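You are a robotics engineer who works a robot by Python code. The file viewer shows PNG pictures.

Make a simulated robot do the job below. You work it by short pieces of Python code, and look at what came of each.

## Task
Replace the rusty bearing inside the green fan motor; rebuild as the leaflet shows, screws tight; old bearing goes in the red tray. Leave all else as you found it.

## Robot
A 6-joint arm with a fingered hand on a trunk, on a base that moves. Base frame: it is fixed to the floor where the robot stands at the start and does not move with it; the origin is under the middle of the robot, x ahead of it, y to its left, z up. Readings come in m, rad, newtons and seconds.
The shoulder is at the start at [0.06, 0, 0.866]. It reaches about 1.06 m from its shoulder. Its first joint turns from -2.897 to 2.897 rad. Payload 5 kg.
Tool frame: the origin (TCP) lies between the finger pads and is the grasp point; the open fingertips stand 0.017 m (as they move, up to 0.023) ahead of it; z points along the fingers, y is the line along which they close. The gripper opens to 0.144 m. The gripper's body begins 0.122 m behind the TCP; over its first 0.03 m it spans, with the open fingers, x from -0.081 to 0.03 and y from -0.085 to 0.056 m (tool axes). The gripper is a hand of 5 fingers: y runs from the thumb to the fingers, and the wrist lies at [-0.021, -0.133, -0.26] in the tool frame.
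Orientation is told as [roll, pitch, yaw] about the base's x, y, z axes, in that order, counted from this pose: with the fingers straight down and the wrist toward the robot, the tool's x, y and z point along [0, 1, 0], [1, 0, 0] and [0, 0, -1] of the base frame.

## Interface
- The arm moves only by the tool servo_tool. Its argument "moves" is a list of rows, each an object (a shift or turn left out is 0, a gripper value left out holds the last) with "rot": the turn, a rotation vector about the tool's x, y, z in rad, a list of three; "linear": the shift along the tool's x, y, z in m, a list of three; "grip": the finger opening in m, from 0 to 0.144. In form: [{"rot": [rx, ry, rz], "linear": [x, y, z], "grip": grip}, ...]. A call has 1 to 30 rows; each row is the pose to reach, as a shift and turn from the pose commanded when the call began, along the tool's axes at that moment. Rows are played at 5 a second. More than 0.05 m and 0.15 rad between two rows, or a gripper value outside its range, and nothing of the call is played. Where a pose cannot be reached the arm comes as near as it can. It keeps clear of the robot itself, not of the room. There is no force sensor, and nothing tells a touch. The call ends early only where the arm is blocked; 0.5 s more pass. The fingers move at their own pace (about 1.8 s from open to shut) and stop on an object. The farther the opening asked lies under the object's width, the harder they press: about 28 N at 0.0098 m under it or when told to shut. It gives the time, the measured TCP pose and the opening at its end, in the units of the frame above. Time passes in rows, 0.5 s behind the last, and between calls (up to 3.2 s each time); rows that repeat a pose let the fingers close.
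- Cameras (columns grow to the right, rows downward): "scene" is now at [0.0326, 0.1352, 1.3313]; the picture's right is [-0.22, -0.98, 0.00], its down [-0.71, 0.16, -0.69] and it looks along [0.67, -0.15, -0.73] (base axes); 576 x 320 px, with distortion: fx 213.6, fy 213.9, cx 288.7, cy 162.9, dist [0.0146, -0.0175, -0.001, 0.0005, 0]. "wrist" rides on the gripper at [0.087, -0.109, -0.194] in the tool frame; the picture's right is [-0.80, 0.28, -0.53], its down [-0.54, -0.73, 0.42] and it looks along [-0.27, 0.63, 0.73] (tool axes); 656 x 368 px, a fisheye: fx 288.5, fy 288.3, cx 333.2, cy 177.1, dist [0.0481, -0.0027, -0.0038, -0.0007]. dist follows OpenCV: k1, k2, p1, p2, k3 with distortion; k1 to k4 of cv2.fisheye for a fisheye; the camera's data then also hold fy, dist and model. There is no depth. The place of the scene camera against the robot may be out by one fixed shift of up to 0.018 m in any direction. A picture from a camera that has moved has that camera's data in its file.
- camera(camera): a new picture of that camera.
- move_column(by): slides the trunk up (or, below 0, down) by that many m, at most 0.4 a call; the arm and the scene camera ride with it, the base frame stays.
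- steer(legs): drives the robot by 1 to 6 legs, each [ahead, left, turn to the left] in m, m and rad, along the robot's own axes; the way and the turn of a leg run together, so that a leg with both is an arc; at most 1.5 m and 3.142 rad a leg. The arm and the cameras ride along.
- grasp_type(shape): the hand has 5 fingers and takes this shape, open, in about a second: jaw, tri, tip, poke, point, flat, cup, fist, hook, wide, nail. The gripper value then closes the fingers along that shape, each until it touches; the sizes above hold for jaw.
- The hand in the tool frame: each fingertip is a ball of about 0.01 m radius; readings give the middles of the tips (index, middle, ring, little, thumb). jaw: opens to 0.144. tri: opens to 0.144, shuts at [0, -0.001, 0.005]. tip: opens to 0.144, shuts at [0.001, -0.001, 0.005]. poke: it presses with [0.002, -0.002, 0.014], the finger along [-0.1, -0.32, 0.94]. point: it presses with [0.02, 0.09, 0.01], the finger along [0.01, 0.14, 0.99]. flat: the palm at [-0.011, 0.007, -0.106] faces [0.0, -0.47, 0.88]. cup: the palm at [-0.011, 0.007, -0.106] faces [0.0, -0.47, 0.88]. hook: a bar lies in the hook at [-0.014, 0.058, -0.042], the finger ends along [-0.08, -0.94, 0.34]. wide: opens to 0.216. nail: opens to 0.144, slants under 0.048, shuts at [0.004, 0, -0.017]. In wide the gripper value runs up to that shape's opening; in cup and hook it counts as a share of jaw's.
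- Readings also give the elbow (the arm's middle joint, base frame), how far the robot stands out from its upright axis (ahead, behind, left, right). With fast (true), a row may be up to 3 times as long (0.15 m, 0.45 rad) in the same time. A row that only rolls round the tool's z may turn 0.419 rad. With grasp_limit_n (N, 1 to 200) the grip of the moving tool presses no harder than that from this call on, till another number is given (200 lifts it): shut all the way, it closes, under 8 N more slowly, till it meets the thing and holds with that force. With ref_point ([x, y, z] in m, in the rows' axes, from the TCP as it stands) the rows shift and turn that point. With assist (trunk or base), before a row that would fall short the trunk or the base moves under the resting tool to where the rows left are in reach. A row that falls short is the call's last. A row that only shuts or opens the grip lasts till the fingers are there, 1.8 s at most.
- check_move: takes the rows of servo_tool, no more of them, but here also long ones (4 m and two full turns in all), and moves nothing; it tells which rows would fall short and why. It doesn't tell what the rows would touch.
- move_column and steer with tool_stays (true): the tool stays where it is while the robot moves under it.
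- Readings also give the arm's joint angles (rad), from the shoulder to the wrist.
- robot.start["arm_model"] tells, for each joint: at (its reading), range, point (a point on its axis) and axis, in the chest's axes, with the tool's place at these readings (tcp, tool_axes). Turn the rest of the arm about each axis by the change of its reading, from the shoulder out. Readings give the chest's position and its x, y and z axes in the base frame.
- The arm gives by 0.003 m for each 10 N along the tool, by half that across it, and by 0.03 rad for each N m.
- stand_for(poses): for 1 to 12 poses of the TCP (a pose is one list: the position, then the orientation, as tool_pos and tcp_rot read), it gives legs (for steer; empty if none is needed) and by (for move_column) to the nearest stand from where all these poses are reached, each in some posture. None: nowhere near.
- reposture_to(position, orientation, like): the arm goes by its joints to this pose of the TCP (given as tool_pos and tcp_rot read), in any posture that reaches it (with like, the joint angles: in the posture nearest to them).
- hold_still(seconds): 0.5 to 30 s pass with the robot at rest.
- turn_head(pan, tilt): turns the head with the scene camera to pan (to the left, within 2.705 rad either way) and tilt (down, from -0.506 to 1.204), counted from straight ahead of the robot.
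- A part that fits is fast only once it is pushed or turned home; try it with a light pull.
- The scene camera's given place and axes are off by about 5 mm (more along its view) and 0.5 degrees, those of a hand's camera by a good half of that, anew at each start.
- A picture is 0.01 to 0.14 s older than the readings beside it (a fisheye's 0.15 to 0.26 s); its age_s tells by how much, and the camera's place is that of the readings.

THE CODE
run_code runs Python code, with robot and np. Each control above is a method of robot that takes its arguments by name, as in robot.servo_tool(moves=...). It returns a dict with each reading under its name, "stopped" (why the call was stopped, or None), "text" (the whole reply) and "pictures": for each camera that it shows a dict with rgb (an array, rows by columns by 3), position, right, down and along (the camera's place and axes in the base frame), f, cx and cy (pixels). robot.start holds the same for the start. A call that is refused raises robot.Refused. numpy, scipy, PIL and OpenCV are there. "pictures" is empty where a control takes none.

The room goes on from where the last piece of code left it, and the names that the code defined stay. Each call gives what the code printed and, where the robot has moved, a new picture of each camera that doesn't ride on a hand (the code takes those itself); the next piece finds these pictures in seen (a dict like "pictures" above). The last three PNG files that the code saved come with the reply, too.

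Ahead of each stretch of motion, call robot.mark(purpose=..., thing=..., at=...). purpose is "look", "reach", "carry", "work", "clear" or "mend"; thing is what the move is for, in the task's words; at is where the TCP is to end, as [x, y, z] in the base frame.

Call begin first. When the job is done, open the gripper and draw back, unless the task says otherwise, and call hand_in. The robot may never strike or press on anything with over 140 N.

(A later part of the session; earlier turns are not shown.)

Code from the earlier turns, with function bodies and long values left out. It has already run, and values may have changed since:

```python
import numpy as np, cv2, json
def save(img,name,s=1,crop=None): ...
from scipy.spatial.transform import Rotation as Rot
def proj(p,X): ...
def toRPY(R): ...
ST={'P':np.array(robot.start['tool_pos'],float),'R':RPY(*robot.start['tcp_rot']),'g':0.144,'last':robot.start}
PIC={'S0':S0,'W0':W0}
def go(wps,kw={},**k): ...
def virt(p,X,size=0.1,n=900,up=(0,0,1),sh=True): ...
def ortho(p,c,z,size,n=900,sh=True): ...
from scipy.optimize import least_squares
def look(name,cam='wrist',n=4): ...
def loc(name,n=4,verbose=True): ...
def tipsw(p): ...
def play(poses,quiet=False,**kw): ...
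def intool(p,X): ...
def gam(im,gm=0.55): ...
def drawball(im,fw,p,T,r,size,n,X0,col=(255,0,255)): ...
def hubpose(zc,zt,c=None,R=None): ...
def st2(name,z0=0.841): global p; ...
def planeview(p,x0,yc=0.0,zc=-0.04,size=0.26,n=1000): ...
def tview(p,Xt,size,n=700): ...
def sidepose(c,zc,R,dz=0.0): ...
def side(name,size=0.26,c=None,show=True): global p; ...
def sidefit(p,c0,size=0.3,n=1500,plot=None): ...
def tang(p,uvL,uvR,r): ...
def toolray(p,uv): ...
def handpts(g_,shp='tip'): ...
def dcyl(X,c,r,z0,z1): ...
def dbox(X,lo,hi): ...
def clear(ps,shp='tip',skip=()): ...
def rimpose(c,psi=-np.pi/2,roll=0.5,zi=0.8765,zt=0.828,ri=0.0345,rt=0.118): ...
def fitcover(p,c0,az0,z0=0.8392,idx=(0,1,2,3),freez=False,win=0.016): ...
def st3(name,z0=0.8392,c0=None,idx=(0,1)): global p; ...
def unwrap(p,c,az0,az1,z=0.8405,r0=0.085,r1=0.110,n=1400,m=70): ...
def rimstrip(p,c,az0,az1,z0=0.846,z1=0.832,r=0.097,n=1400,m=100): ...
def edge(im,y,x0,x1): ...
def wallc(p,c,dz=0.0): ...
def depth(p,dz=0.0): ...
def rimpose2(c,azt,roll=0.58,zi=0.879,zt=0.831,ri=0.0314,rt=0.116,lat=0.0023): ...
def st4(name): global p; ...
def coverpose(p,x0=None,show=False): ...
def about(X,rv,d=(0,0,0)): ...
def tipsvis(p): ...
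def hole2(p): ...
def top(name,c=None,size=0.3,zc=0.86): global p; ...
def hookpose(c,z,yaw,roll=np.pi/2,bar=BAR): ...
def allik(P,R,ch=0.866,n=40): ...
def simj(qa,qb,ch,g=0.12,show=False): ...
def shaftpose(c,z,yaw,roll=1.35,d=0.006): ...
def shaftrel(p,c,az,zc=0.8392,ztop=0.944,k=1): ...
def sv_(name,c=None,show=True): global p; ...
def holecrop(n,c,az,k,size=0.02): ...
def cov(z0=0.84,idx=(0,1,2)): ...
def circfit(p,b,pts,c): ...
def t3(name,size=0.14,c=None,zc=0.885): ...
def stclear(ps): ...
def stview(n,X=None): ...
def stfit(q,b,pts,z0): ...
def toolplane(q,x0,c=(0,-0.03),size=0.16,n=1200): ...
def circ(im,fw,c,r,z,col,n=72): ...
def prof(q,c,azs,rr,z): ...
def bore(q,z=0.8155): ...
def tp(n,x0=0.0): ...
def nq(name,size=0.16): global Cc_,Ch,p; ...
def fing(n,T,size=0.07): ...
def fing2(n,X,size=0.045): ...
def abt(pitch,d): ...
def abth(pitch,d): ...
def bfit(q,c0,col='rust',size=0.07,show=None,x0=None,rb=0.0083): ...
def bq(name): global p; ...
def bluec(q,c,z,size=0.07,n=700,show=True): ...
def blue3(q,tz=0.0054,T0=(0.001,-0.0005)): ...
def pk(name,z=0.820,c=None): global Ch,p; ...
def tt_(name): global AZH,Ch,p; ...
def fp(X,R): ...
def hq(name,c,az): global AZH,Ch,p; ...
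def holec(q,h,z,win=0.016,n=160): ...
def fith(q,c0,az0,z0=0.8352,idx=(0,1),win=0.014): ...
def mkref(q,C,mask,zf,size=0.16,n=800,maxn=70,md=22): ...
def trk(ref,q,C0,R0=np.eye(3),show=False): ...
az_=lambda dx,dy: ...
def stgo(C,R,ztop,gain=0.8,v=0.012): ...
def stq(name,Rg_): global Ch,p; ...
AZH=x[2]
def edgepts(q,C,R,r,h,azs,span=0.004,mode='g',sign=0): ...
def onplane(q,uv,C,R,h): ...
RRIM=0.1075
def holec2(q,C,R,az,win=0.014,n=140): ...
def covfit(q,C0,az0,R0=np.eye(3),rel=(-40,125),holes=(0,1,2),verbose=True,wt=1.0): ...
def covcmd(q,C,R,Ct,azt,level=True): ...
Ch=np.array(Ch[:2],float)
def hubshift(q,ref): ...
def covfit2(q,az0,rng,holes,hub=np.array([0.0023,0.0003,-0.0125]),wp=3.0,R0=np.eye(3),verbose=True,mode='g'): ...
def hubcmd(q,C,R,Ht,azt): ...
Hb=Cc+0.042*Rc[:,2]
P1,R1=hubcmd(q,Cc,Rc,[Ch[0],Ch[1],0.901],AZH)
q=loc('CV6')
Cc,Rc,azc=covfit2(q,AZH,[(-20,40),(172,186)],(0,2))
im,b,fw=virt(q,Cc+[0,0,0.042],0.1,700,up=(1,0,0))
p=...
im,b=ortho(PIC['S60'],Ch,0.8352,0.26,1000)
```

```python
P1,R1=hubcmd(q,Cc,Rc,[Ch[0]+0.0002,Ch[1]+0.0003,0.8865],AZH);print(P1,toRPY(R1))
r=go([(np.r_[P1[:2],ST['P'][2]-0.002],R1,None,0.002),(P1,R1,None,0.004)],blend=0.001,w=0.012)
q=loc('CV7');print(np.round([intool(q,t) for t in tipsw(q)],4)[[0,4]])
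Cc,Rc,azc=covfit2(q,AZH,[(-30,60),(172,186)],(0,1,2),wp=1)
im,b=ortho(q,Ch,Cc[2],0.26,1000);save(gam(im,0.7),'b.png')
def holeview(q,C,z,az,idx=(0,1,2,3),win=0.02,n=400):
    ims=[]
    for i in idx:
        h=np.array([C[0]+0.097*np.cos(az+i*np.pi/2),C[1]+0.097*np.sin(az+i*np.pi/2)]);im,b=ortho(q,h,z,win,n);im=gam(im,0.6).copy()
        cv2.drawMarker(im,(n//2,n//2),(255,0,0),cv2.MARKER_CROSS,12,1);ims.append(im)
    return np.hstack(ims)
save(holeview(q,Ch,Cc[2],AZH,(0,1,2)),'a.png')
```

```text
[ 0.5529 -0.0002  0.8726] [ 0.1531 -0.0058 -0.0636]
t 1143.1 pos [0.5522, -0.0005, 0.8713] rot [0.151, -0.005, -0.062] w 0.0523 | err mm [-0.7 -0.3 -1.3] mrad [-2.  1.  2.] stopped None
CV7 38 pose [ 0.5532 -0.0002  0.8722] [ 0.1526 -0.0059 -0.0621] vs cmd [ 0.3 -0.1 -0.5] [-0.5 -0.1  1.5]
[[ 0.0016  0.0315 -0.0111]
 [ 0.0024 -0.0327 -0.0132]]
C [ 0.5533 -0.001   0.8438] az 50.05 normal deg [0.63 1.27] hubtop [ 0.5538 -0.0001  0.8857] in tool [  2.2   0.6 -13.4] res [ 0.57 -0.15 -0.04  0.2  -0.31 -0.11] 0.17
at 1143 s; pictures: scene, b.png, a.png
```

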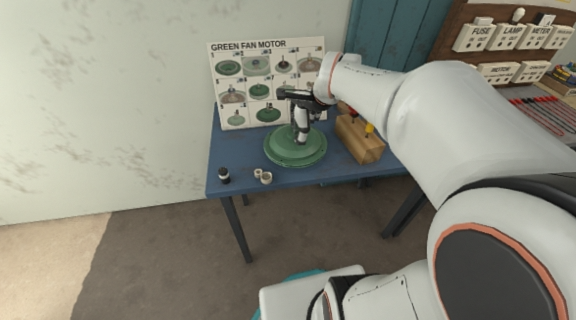

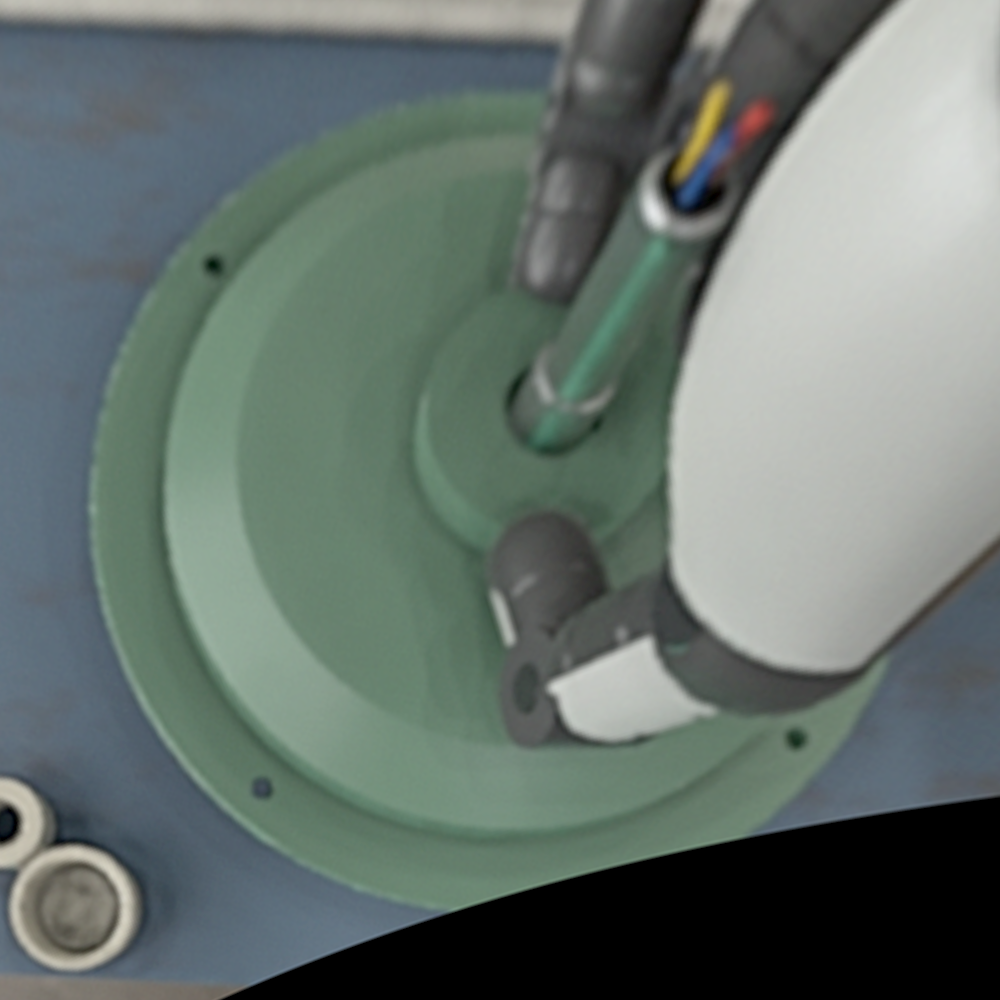

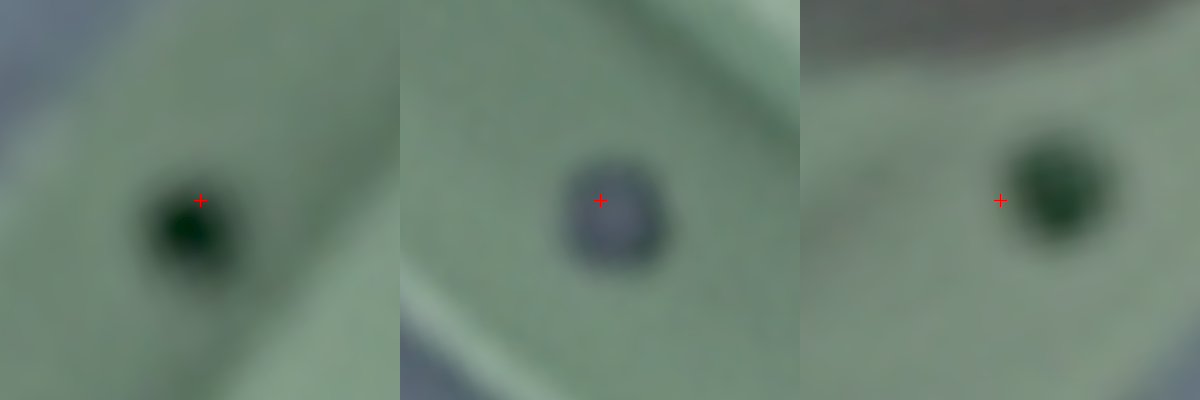

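```python
P1,R1=hubcmd(q,Cc,Rc,[Ch[0],Ch[1],0.8800],AZH+np.radians(0.05));print(P1,toRPY(R1))
r=go([(P1,R1,None,0.002)],w=0.012)
q=loc('CV8');print(np.round([intool(q,t) for t in tipsw(q)],4)[[0,4]])
Cc,Rc,azc=covfit2(q,AZH,[(-30,120),(172,186)],(0,1,2),wp=0.1)
im,b=ortho(q,Ch,0.8392,0.26,1000);save(gam(im,0.7),'b.png')
save(holeview(q,Ch,0.8392,AZH,(0,1,2)),'a.png')
print(q['position'])
```

```text
[ 0.5528 -0.0007  0.8669] [ 0.1531 -0.0058 -0.0669]
t 1144.5 pos [0.552, 0.0001, 0.8662] rot [0.154, 0.006, -0.069] w 0.0436 | err mm [-0.8  0.8 -0.7] mrad [ 2. 12. -2.] stopped None
CV8 38 pose [ 0.5522 -0.0007  0.8665] [ 0.154   0.002  -0.0651] vs cmd [-0.6 -0.  -0.4] [1.5 7.8 1.8]
[[ 0.0012  0.0293 -0.0161]
 [ 0.0018 -0.0331 -0.0157]]
C [0.5538 0.0001 0.8401] az 51.78 normal deg [-0.38  0.74] hubtop [0.5535 0.0006 0.8821] in tool [  3.8   1.1 -15.2] res [ 0.27 -0.65  0.03  0.08  3.83 -3.36] 0.66
[0.4508 0.0634 1.0705]
at 1144 s; pictures: scene, b.png, a.png
```

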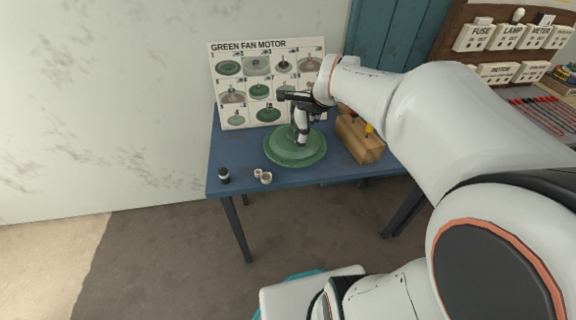

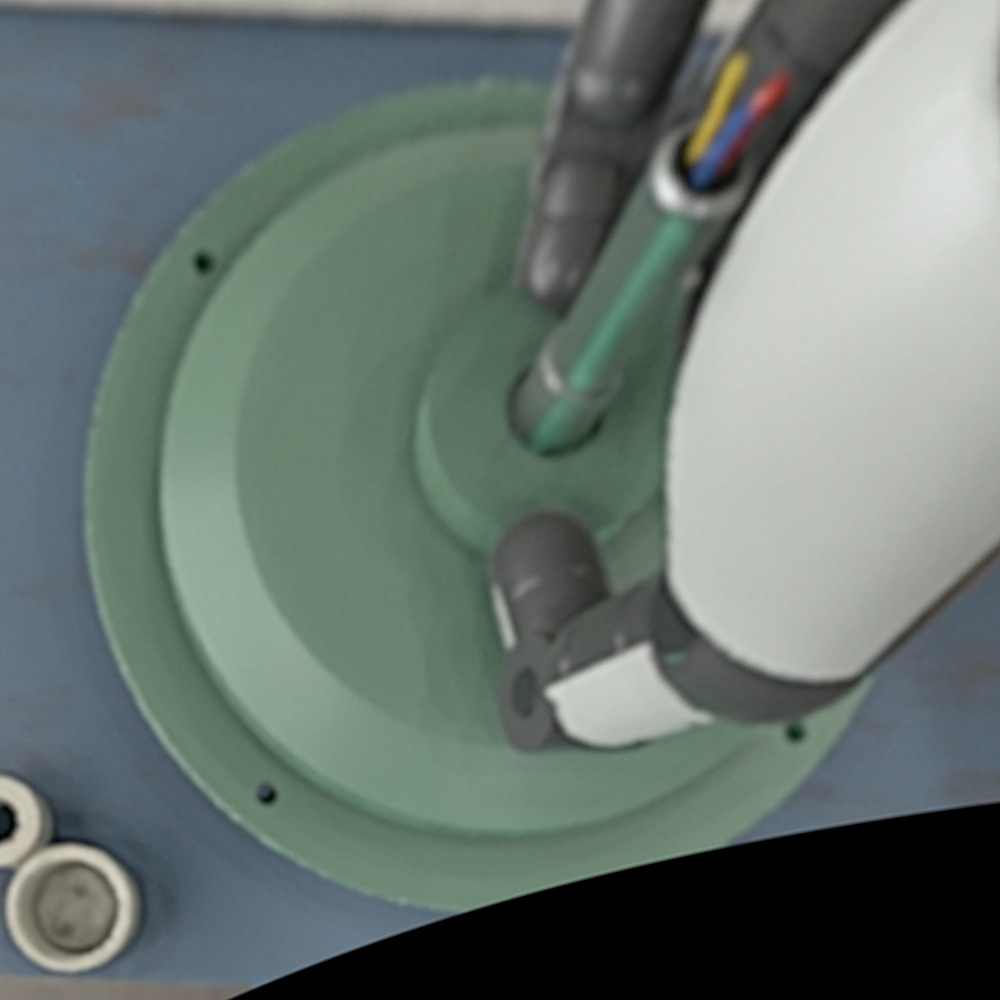

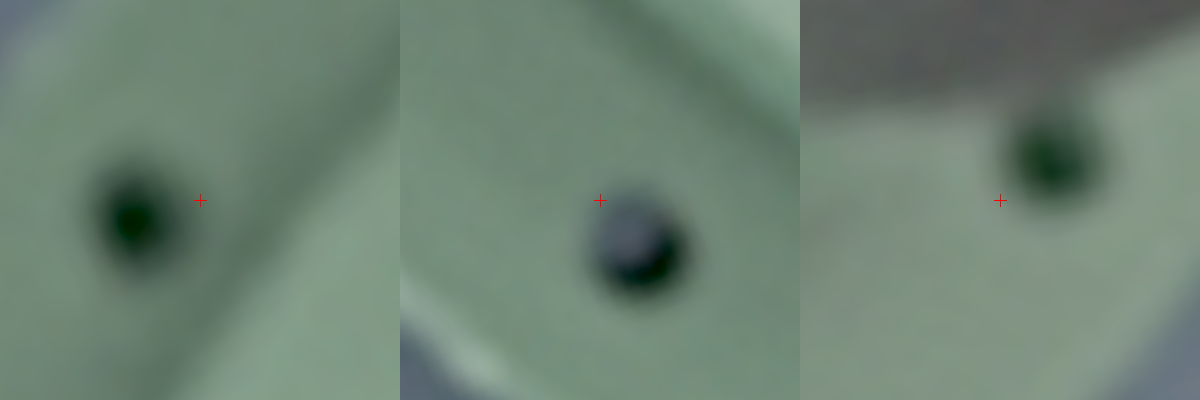

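```python
def yawabout(P,R,c,a):
    Z=Rot.from_rotvec([0,0,a]).as_matrix();c3=np.array([c[0],c[1],0]);return c3+Z@(P-c3),Z@R
def holeoff(q,C,z,az,idx=(0,1,2)):
    o=[]
    for i in idx:
        a=az+i*np.pi/2;h=np.array([C[0]+0.097*np.cos(a),C[1]+0.097*np.sin(a),z]);x=holec(q,h,z,0.014)
        o.append(((x-h)@Rot.from_rotvec([0,0,a]).as_matrix())[:2]*1000)
    return np.round(o,2)
robot.mark(purpose='work',thing='top cover',at=[float(x) for x in ST['P']])
P1,R1=yawabout(ST['P']+[0,0,0.0008],ST['R'],Ch,np.radians(-1.8))
r=go([(P1,R1,None,0.002)],w=0.012)
q=loc('CV9');print(np.round([intool(q,t) for t in tipsw(q)],4)[[0,4]])
print(holeoff(q,Ch,0.840,AZH,(0,1)))
im,b=ortho(q,Ch,0.84,0.26,1000);save(gam(im,0.7),'b.png')
save(holeview(q,Ch,0.84,AZH,(0,1,2)),'a.png')
```

```text
t 1145.6 pos [0.5516, -0.0017, 0.8675] rot [0.152, -0.004, -0.094] w 0.0434 | err mm [-1.2 -1.  -0.2] mrad [-1.  2.  4.] stopped None
CV9 38 pose [ 0.5526 -0.0011  0.867 ] [ 0.1529 -0.0016 -0.0939] vs cmd [-0.2 -0.4 -0.7] [0.2 4.2 4.4]
[[ 0.0012  0.0293 -0.0161]
 [ 0.0018 -0.0331 -0.0157]]
[[ 1.55 -0.09]
 [-0.7   3.36]]
at 1146 s; pictures: scene, b.png, a.png
```

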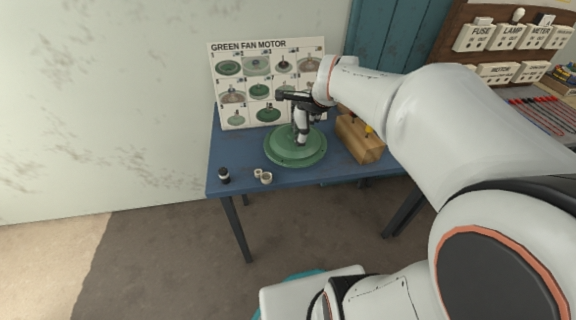

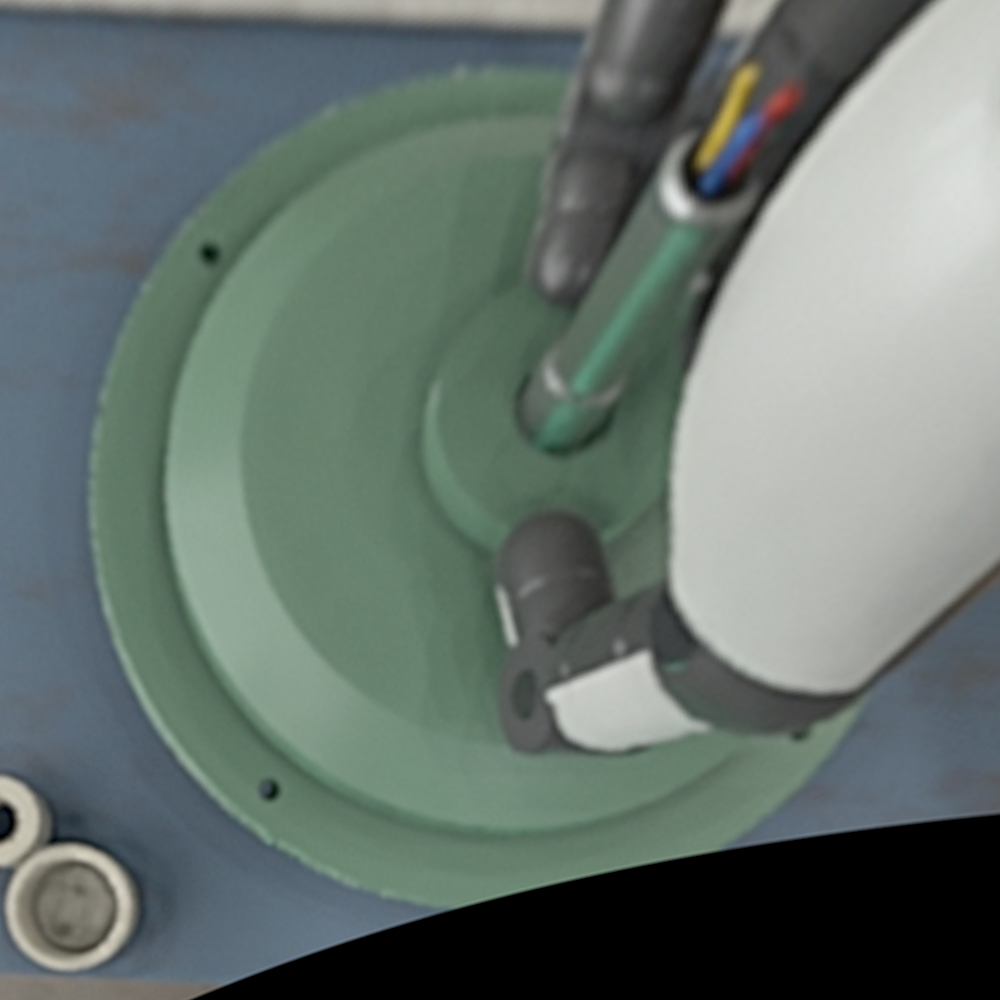

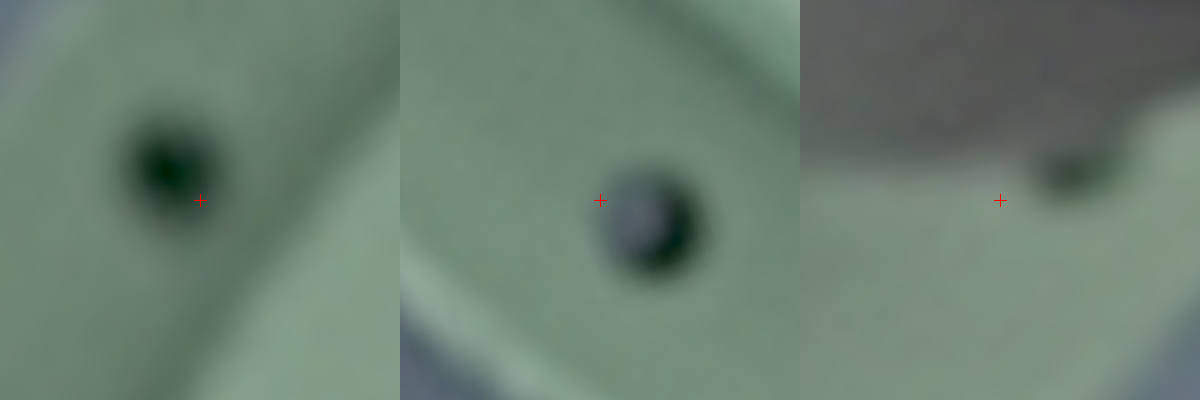

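```python
def covfit3(q,C,az0,rng=[(-48,125)],holes=(0,1),zprior=None,verbose=True):
    R=Rot.from_rotvec([0,0,az0]).as_matrix();C=np.array(C,float)
    azs=np.radians(np.concatenate([np.arange(a,b,3) for a,b in rng]))
    for it in range(3):
        uv,a,st=edgepts(q,C,R,RRIM,0,azs,span=0.005 if it==0 else 0.003,mode='g',sign=-1)
        hu=np.array([proj(q,holec2(q,C,R,i*np.pi/2))[0] for i in holes]);H=np.array([[0.097*np.cos(i*np.pi/2),0.097*np.sin(i*np.pi/2)] for i in holes])
        def res(d):
            Rr=Rot.from_rotvec(d[3:]).as_matrix()@R;L=onplane(q,uv,C+d[:3],Rr,0);Lh=onplane(q,hu,C+d[:3],Rr,0)[:,:2]
            pr=np.zeros(3) if zprior is None else np.r_[(C[2]+d[2]-zprior)*1e4,Rr[:2,2]*1e3]
            return np.r_[pr,(np.hypot(L[:,0],L[:,1])-RRIM)*1000*0.5,(Lh-H).ravel()*1000]
        s=least_squares(res,np.zeros(6),x_scale=[1e-3]*3+[1e-2]*3,loss='soft_l1',f_scale=0.3);C=C+s.x[:3];R=Rot.from_rotvec(s.x[3:]).as_matrix()@R
    az=np.arctan2(R[1,0],R[0,0])
    if verbose: print('C',np.round(C,4),'az',np.degrees(az).round(2),'normal deg',np.degrees(R[:2,2]).round(2),'res',np.round(s.fun[-2*len(holes):],2),np.std(s.fun[3:]).round(3))
    return C,R,az
for n in ['CV7','CV8','CV9']:
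    print(n);covfit3(PIC[n],[Ch[0],Ch[1],0.84],AZH);covfit3(PIC[n],[Ch[0],Ch[1],0.84],AZH,zprior=0.8395)
print('housing');covfit3(PIC['S59'],[Ch[0],Ch[1],0.8352],AZH);covfit3(PIC['S59'],[Ch[0],Ch[1],0.8352],AZH,zprior=0.8352)
covfit3(PIC['S60'],[Ch[0],Ch[1],0.8352],AZH,rng=[(-120,20),(60,200)],holes=(0,1,2,3));covfit3(PIC['S60'],[Ch[0],Ch[1],0.8352],AZH,rng=[(-120,20),(60,200)],holes=(0,1,2,3),zprior=0.8352)
ims=[]
for n in ['CV7','CV8','CV9']:
    im,b,fw=virt(PIC[n],[Ch[0],Ch[1],0.8817],0.05,600,up=(1,0,0));im=gam(im,0.6).copy();circ(im,fw,Ch,0.0098,0.8817,(255,0,0),24);circ(im,fw,Ch,0.0085,0.901,(0,0,255),24);ims.append(im)
save(np.hstack(ims),'a.png')
s=look('CV9s','scene');im,b,fw=virt(s,[Ch[0],Ch[1],0.84],0.28,900);save(gam(im,0.7),'b.png')
```

```text
CV7
C [ 0.5531 -0.0011  0.8433] az 49.94 normal deg [0.42 0.95] res [ 0.65 -0.02 -0.02  0.  ] 0.159
C [ 0.5541 -0.0005  0.8395] az 50.01 normal deg [-0.01 -0.  ] res [ 0.56 -0.75 -0.75  0.14] 0.304
CV8
C [ 0.5534 -0.0002  0.8401] az 51.54 normal deg [-0.28  0.09] res [0.34 0.01 0.01 0.01] 0.127
C [0.5538 0.0001 0.8395] az 51.6 normal deg [-0. -0.] res [ 0.28 -0.33 -0.33  0.18] 0.176
CV9
C [ 0.5535 -0.0013  0.8429] az 50.94 normal deg [-1.4   1.15] res [ 0.63 -0.01 -0.01 -0.28] 0.16
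C [ 0.5552 -0.0004  0.8395] az 51.14 normal deg [-0.01 -0.  ] res [ 0.51 -1.36 -1.37  0.42] 0.539
housing
C [ 0.5537 -0.0007  0.8339] az 49.5 normal deg [-0.09 -0.29] res [ 0.42 -0.16 -0.16 -0.15] 0.163
C [ 0.5533 -0.0007  0.8352] az 49.47 normal deg [0. 0.] res [ 0.41  0.09  0.09 -0.21] 0.174
C [ 0.5537 -0.0005  0.8345] az 49.68 normal deg [0.08 0.01] res [ 0.19 -0.04 -0.13 -0.11 -0.26 -0.07 -0.16  0.02] 0.231
C [ 0.5534 -0.0004  0.8352] az 49.69 normal deg [ 0.01 -0.  ] res [-0.01 -0.   -0.08 -0.31 -0.06 -0.07 -0.16  0.27] 0.232
at 1146 s; pictures: a.png, b.png
```

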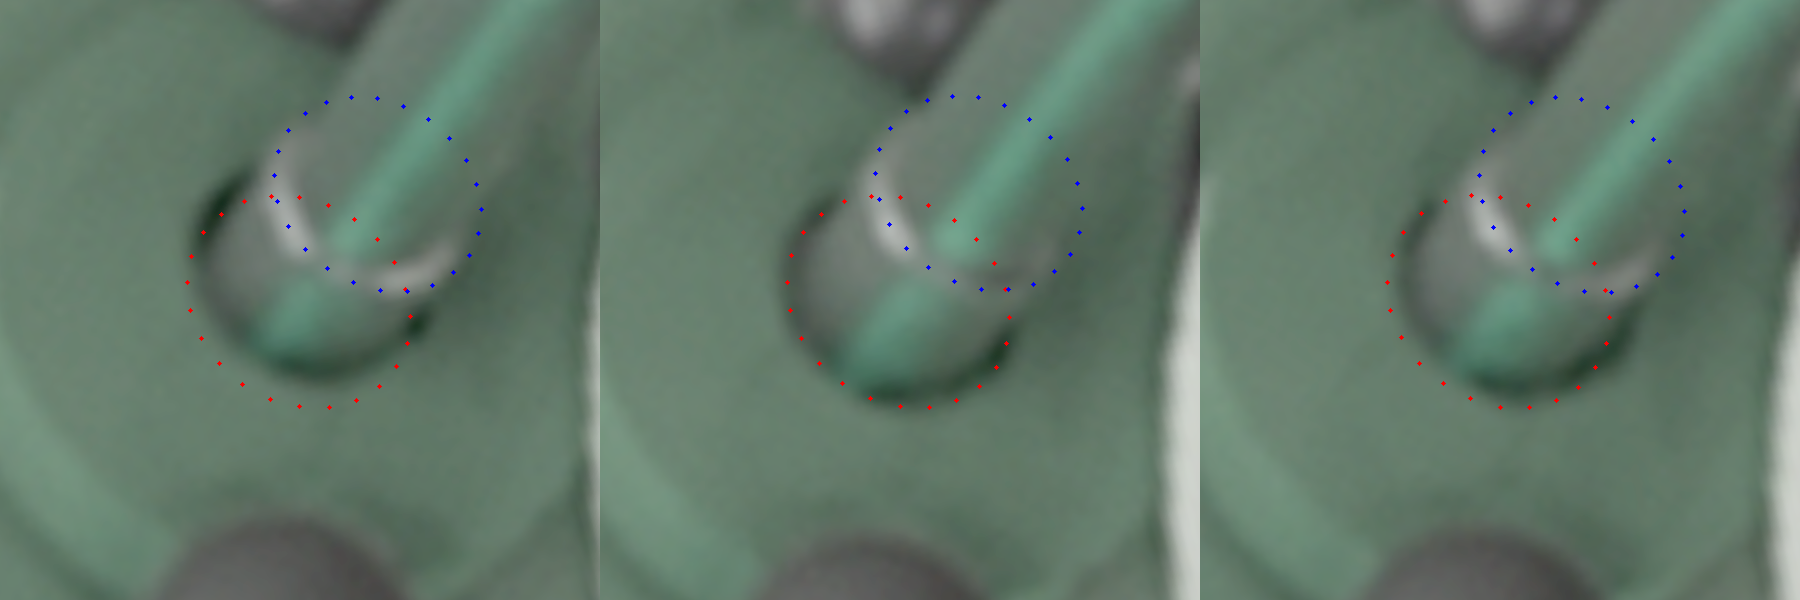

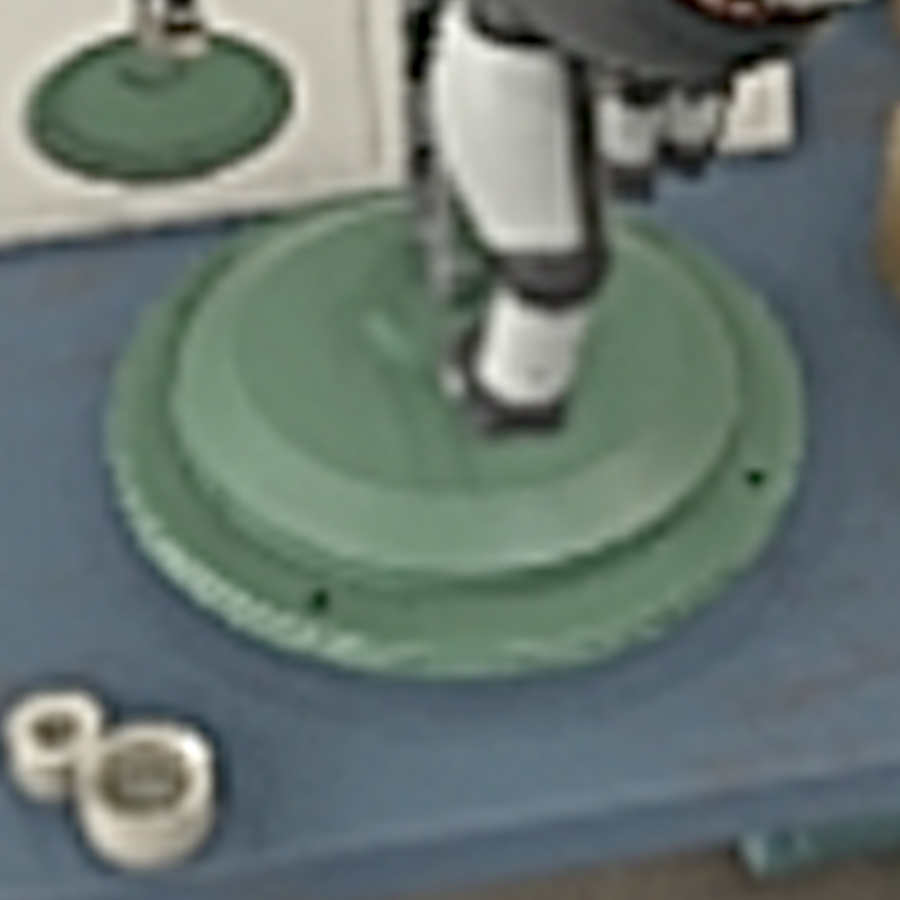

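```python
AZH=np.radians(49.6)
P1,R1=yawabout(ST['P'],ST['R'],Ch,np.radians(-1.6))
r=go([(P1,R1,None,0.002),(P1-[0,0,0.001],R1,None,0.0007)],w=0.012,blend=0.0001)
q=loc('CV10');print(np.round([intool(q,t) for t in tipsw(q)],4)[[0,4]])
Cc,Rc,azc=covfit3(q,[Ch[0],Ch[1],0.84],AZH)
im,b=ortho(q,Ch,0.84,0.26,1000);save(gam(im,0.7),'b.png')
save(holeview(q,Ch,0.84,AZH,(0,1,2)),'a.png')
```

```text
t 1146.9 pos [0.5512, -0.0019, 0.867] rot [0.151, 0.0, -0.122] w 0.0434 | err mm [-1.6 -1.3  0.3] mrad [-1.  6.  4.] stopped None
CV10 40 pose [ 0.553  -0.0009  0.867 ] [ 0.1518 -0.0005 -0.1241] vs cmd [ 0.2 -0.2  0.3] [-0.7  5.4  2.2]
[[ 0.0012  0.0293 -0.0161]
 [ 0.0024 -0.0308 -0.0162]]
C [ 0.5536 -0.0012  0.8407] az 49.71 normal deg [-2.39 -0.07] res [ 0.49 -0.01 -0.01 -0.61] 0.183
at 1147 s; pictures: scene, b.png, a.png
```

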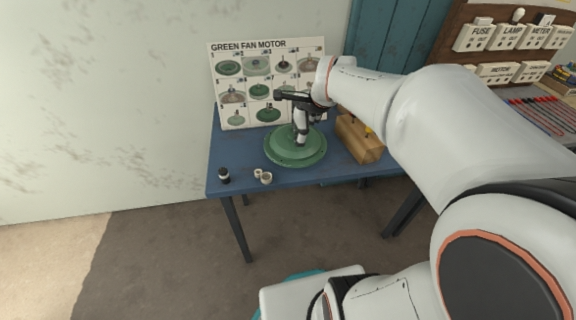

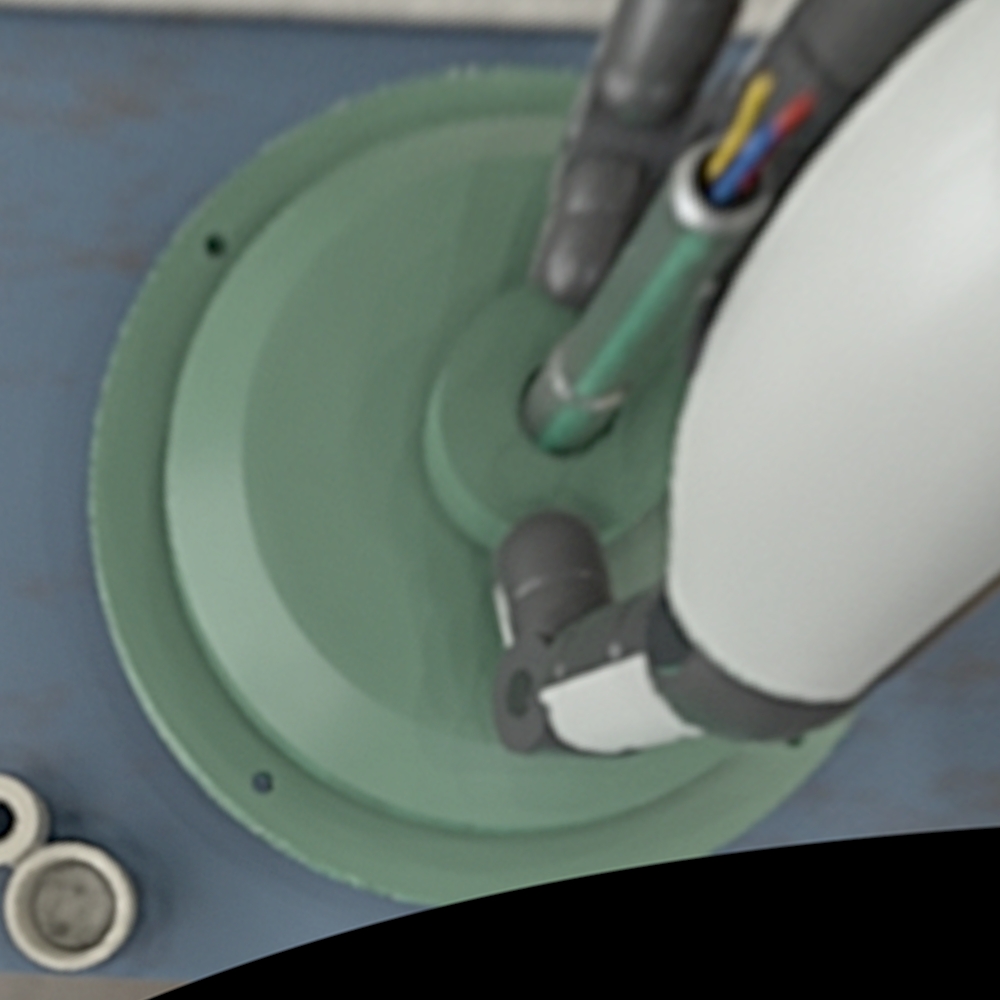

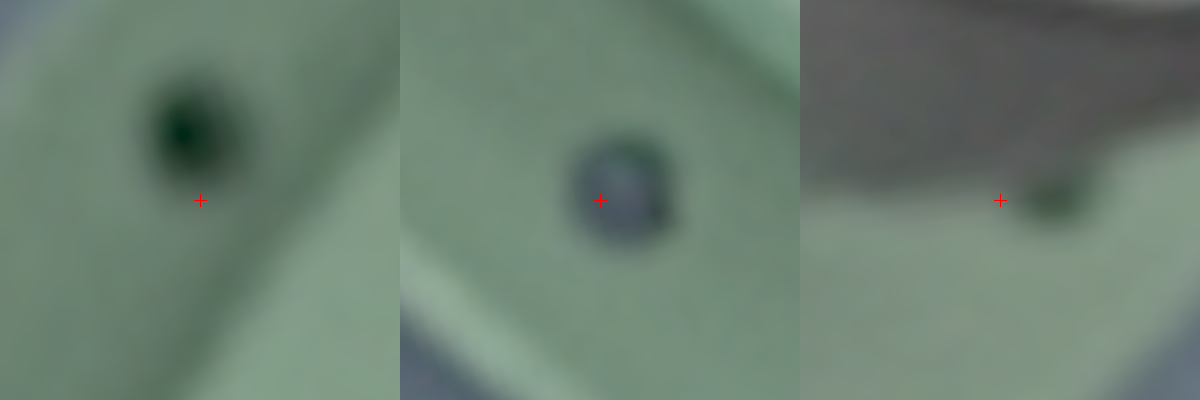

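```python
r=play([(ST['P']+[0,0.0004,-0.0008],ST['R'],0.034)]*4,grasp_limit_n=2)
q=loc('CV11');print(np.round([intool(q,t) for t in tipsw(q)],4)[[0,4]])
Cc,Rc,azc=covfit3(q,[Ch[0],Ch[1],0.84],AZH)
im,b=ortho(q,Ch,0.84,0.26,1000);save(gam(im,0.7),'b.png')
save(holeview(q,Ch,0.84,AZH,(0,1,2)),'a.png')
```

```text
t 1148.2 pos [0.5525, 0.0003, 0.8654] rot [0.153, -0.004, -0.124] w 0.0405 | err mm [-0.3  0.5 -0.5] mrad [0. 2. 2.] stopped None
CV11 41 pose [ 0.5522 -0.0004  0.8648] [ 0.1512 -0.0043 -0.1244] vs cmd [-0.6 -0.2 -1.1] [-1.7  1.7  1.9]
[[ 0.0017  0.0317 -0.0155]
 [ 0.0026 -0.0332 -0.0166]]
C [ 0.5531 -0.0004  0.8413] az 48.09 normal deg [0.55 0.03] res [ 0.25 -0.02 -0.02  0.14] 0.148
at 1148 s; pictures: scene, b.png, a.png
```

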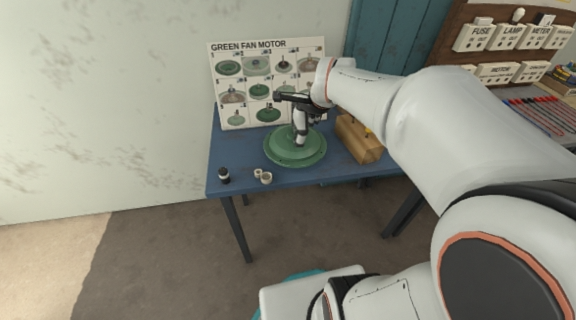

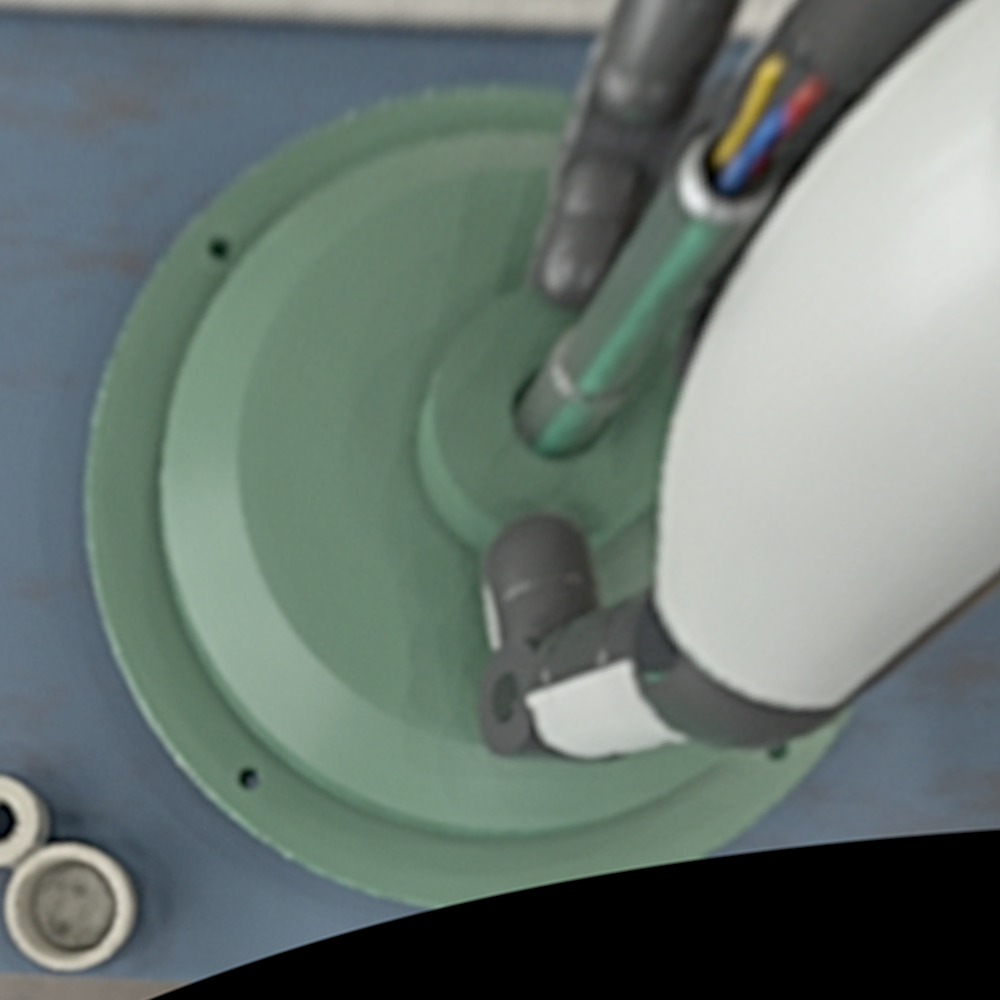

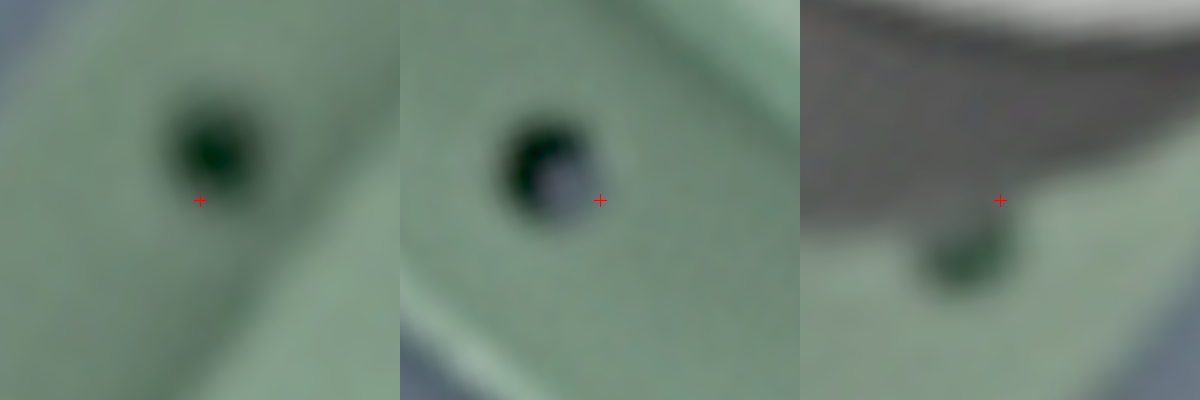

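```python
P1,R1=yawabout(ST['P'],ST['R'],Ch,np.radians(1.5))
r=go([(P1,R1,None,0.002)],w=0.012)
q=loc('CV12');print(np.round([intool(q,t) for t in tipsw(q)],4)[[0,4]])
Cc,Rc,azc=covfit3(q,[Ch[0],Ch[1],0.84],AZH)
save(holeview(q,Ch,0.84,AZH,(0,1,2)),'a.png')
```

```text
t 1149.6 pos [0.5519, -0.0012, 0.8662] rot [0.152, -0.001, -0.098] w 0.041 | err mm [-0.9 -0.9  0.3] mrad [-1.  5.  2.] stopped None
CV12 39 pose [ 0.5522 -0.0008  0.8647] [ 0.1496 -0.0034 -0.1064] vs cmd [-0.6 -0.6 -1.2] [-3.2  2.7 -6.3]
[[ 0.0026  0.0315 -0.0143]
 [ 0.0026 -0.0332 -0.0166]]
C [ 0.5533 -0.0007  0.8376] az 49.49 normal deg [-0.53 -1.34] res [ 0.26 -0.03 -0.03 -0.03] 0.134
at 1150 s; pictures: scene, a.png
```

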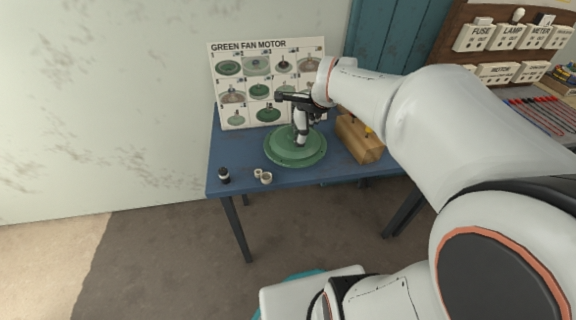

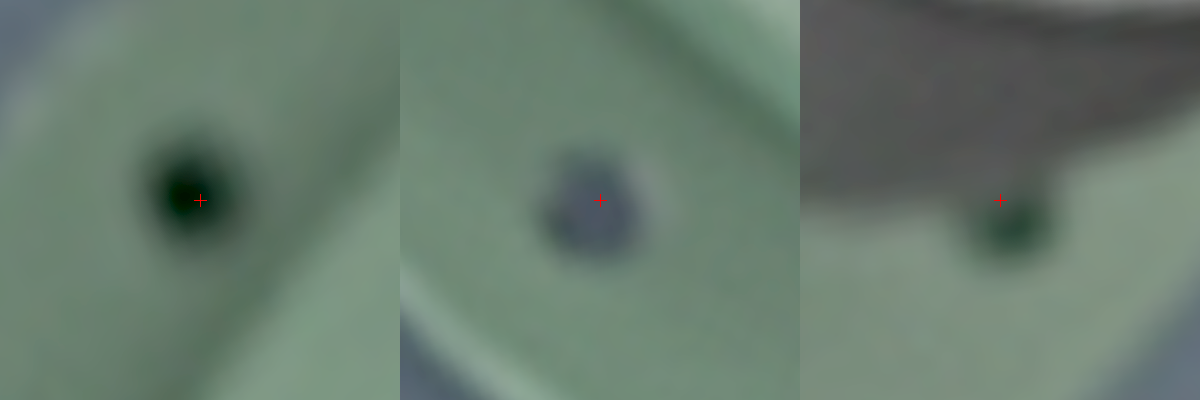

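```python
print(np.round([intool(PIC['V10'],t) for t in tipsw(PIC['V10'])],4)[[0,4]])
P0=ST['P'].copy();R_=ST['R']
robot.mark(purpose='clear',thing='top cover',at=[float(P0[0]),float(P0[1]),float(P0[2]+0.03)])
r=play([(P0+[0,0,0.0015],R_,0.047),(P0+[0,0,0.006],R_,0.052),(P0+[0,0,0.014],R_,0.057),(P0+[0,0,0.024],R_,0.06),(P0+[0,0,0.03],R_,0.06)])
q=loc('CV13');print(np.round([intool(q,t) for t in tipsw(q)],4)[[0,4]])
Cc,Rc,azc=covfit3(q,[Ch[0],Ch[1],0.84],AZH);covfit3(q,[Ch[0],Ch[1],0.84],AZH,zprior=0.8395)
im,b=ortho(q,Ch,0.84,0.26,1000);save(gam(im,0.7),'b.png')
save(holeview(q,Ch,0.84,AZH,(0,1,2)),'a.png')
```

```text
[[-0.0001  0.0405 -0.0037]
 [-0.0001 -0.0415 -0.0039]]
t 1151.0 pos [0.5524, 0.0007, 0.8965] rot [0.15, -0.003, -0.098] w 0.0599 | err mm [-0.4  1.   0.6] mrad [-3.  3.  2.] stopped None
CV13 40 pose [ 0.553  -0.0005  0.8947] [ 0.1487 -0.0047 -0.0982] vs cmd [ 0.2 -0.2 -1.2] [-4.2  1.5  1.9]
[[-0.0001  0.0396 -0.005 ]
 [-0.0009 -0.0404 -0.0067]]
C [ 0.5533 -0.0006  0.8374] az 50.16 normal deg [-0.67 -0.87] res [ 0.52 -0.   -0.    0.01] 0.186
C [ 0.5531 -0.0006  0.8395] az 50.16 normal deg [ 0. -0.] res [0.52 0.   0.   0.11] 0.187
at 1151 s; pictures: scene, b.png, a.png
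```

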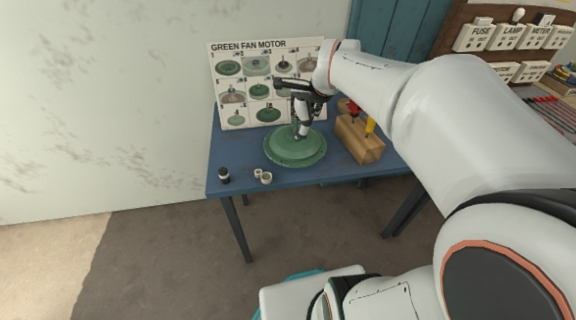

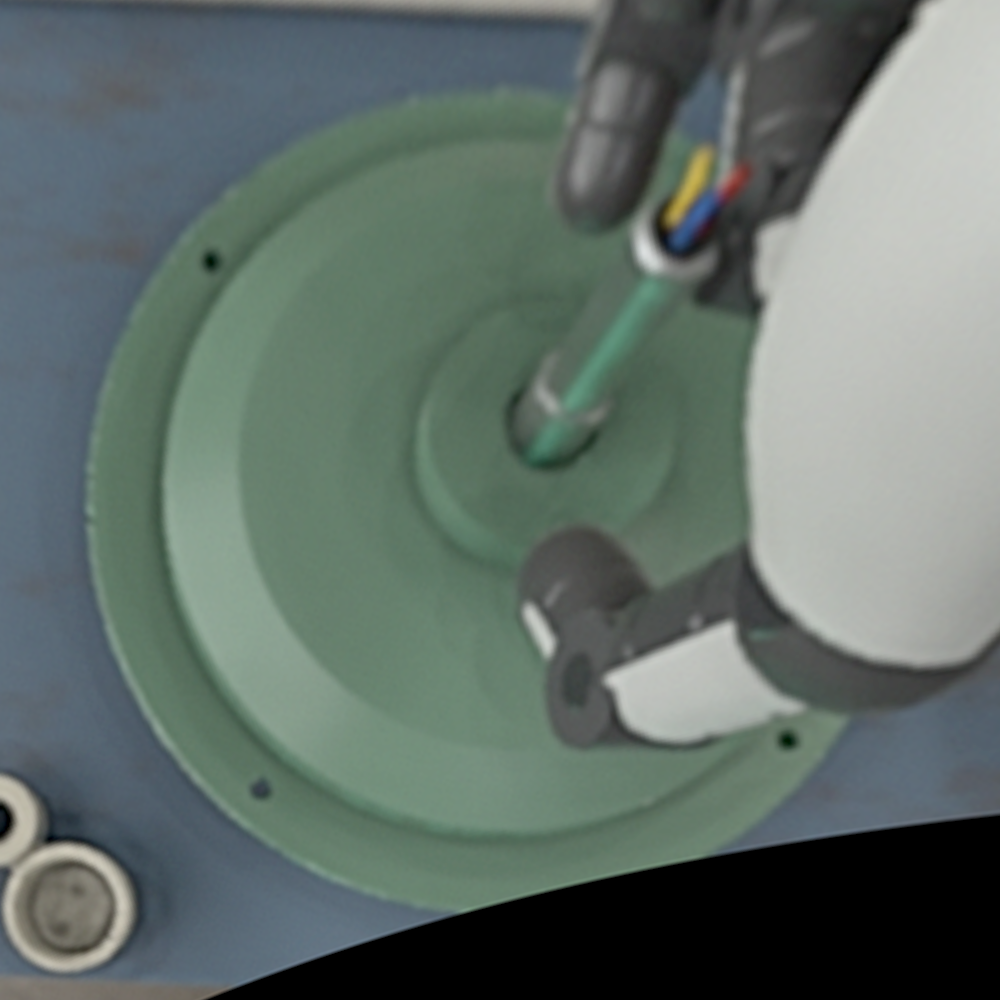

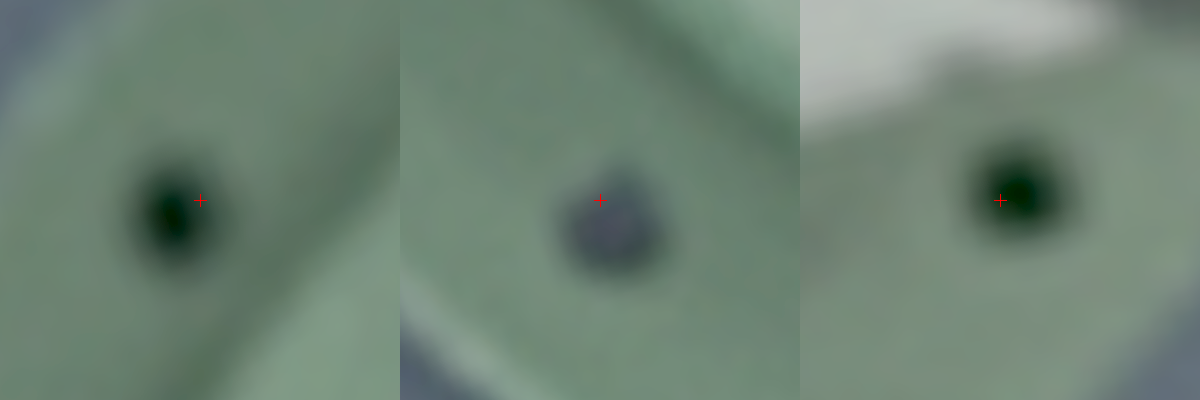

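```python
ims=[]
for n,az in [('CV11',48.09),('CV12',49.49),('CV10',49.71),('CV13',50.16),('CV9',50.94),('CV8',51.54)]:
    p=PIC[n];R=Rot.from_rotvec([0,0,np.radians(az)]).as_matrix();h=holec2(p,np.array([0.5534,-0.0006,0.84]),R,np.pi/2)
    N=120;u=(np.arange(N)-(N-1)/2)/N*0.012;U,V=np.meshgrid(u,u);a=np.radians(az+90);er=np.array([np.cos(a),np.sin(a),0]);et=np.array([-np.sin(a),np.cos(a),0])
    P=h+U[...,None]*et+V[...,None]*er;uv=proj(p,P.reshape(-1,3)).reshape(N,N,2).astype(np.float32);f=cv2.remap(p['rgb'].astype(np.float32),uv[...,0],uv[...,1],cv2.INTER_CUBIC)
    rr=np.hypot(U,V);bg=np.median(f[(rr>0.0045)&(rr<0.0058)],0);d=(bg[2]-f[...,2])*(rr<0.004)/bg[2]
    print(n,az,'dark area mm2',(d.sum()*0.01).round(2),'moment t',((d*U).sum()*10).round(2),'r',((d*V).sum()*10).round(2),'view',np.round(((h-p['position'])/(p['position'][2]-h[2]))@np.c_[et,er],3))
    ims.append(cv2.resize(np.clip(f*1.5,0,255).astype(np.uint8),None,fx=2.5,fy=2.5,interpolation=cv2.INTER_CUBIC))
save(np.hstack(ims),'a.png')
print(holeoff(PIC['CV13'],Ch,0.840,AZH,(0,2)))
covfit3(PIC['CV13'],[Ch[0],Ch[1],0.84],AZH,rng=[(-48,150)],holes=(0,1,2));
```

```text
CV11 48.09 dark area mm2 12.84 moment t -12.36 r -0.44 view [-0.061 -0.107]
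CV12 49.49 dark area mm2 4.05 moment t -3.48 r 2.24 view [-0.056 -0.107]
CV10 49.71 dark area mm2 8.08 moment t 0.19 r -7.5 view [-0.042 -0.106]
CV13 50.16 dark area mm2 7.0 moment t 3.54 r -1.3 view [-0.045 -0.094]
CV9 50.94 dark area mm2 12.63 moment t 9.44 r -5.35 view [-0.049 -0.106]
CV8 51.54 dark area mm2 12.48 moment t 10.18 r 1.55 view [-0.061 -0.099]
[[0.33 1.43]
 [0.49 0.9 ]]
C [ 0.5533 -0.0006  0.8397] az 50.26 normal deg [0.26 0.06] res [ 0.46 -0.16  0.04  0.23  0.2  -0.23] 0.196
at 1151 s; pictures: a.png
```

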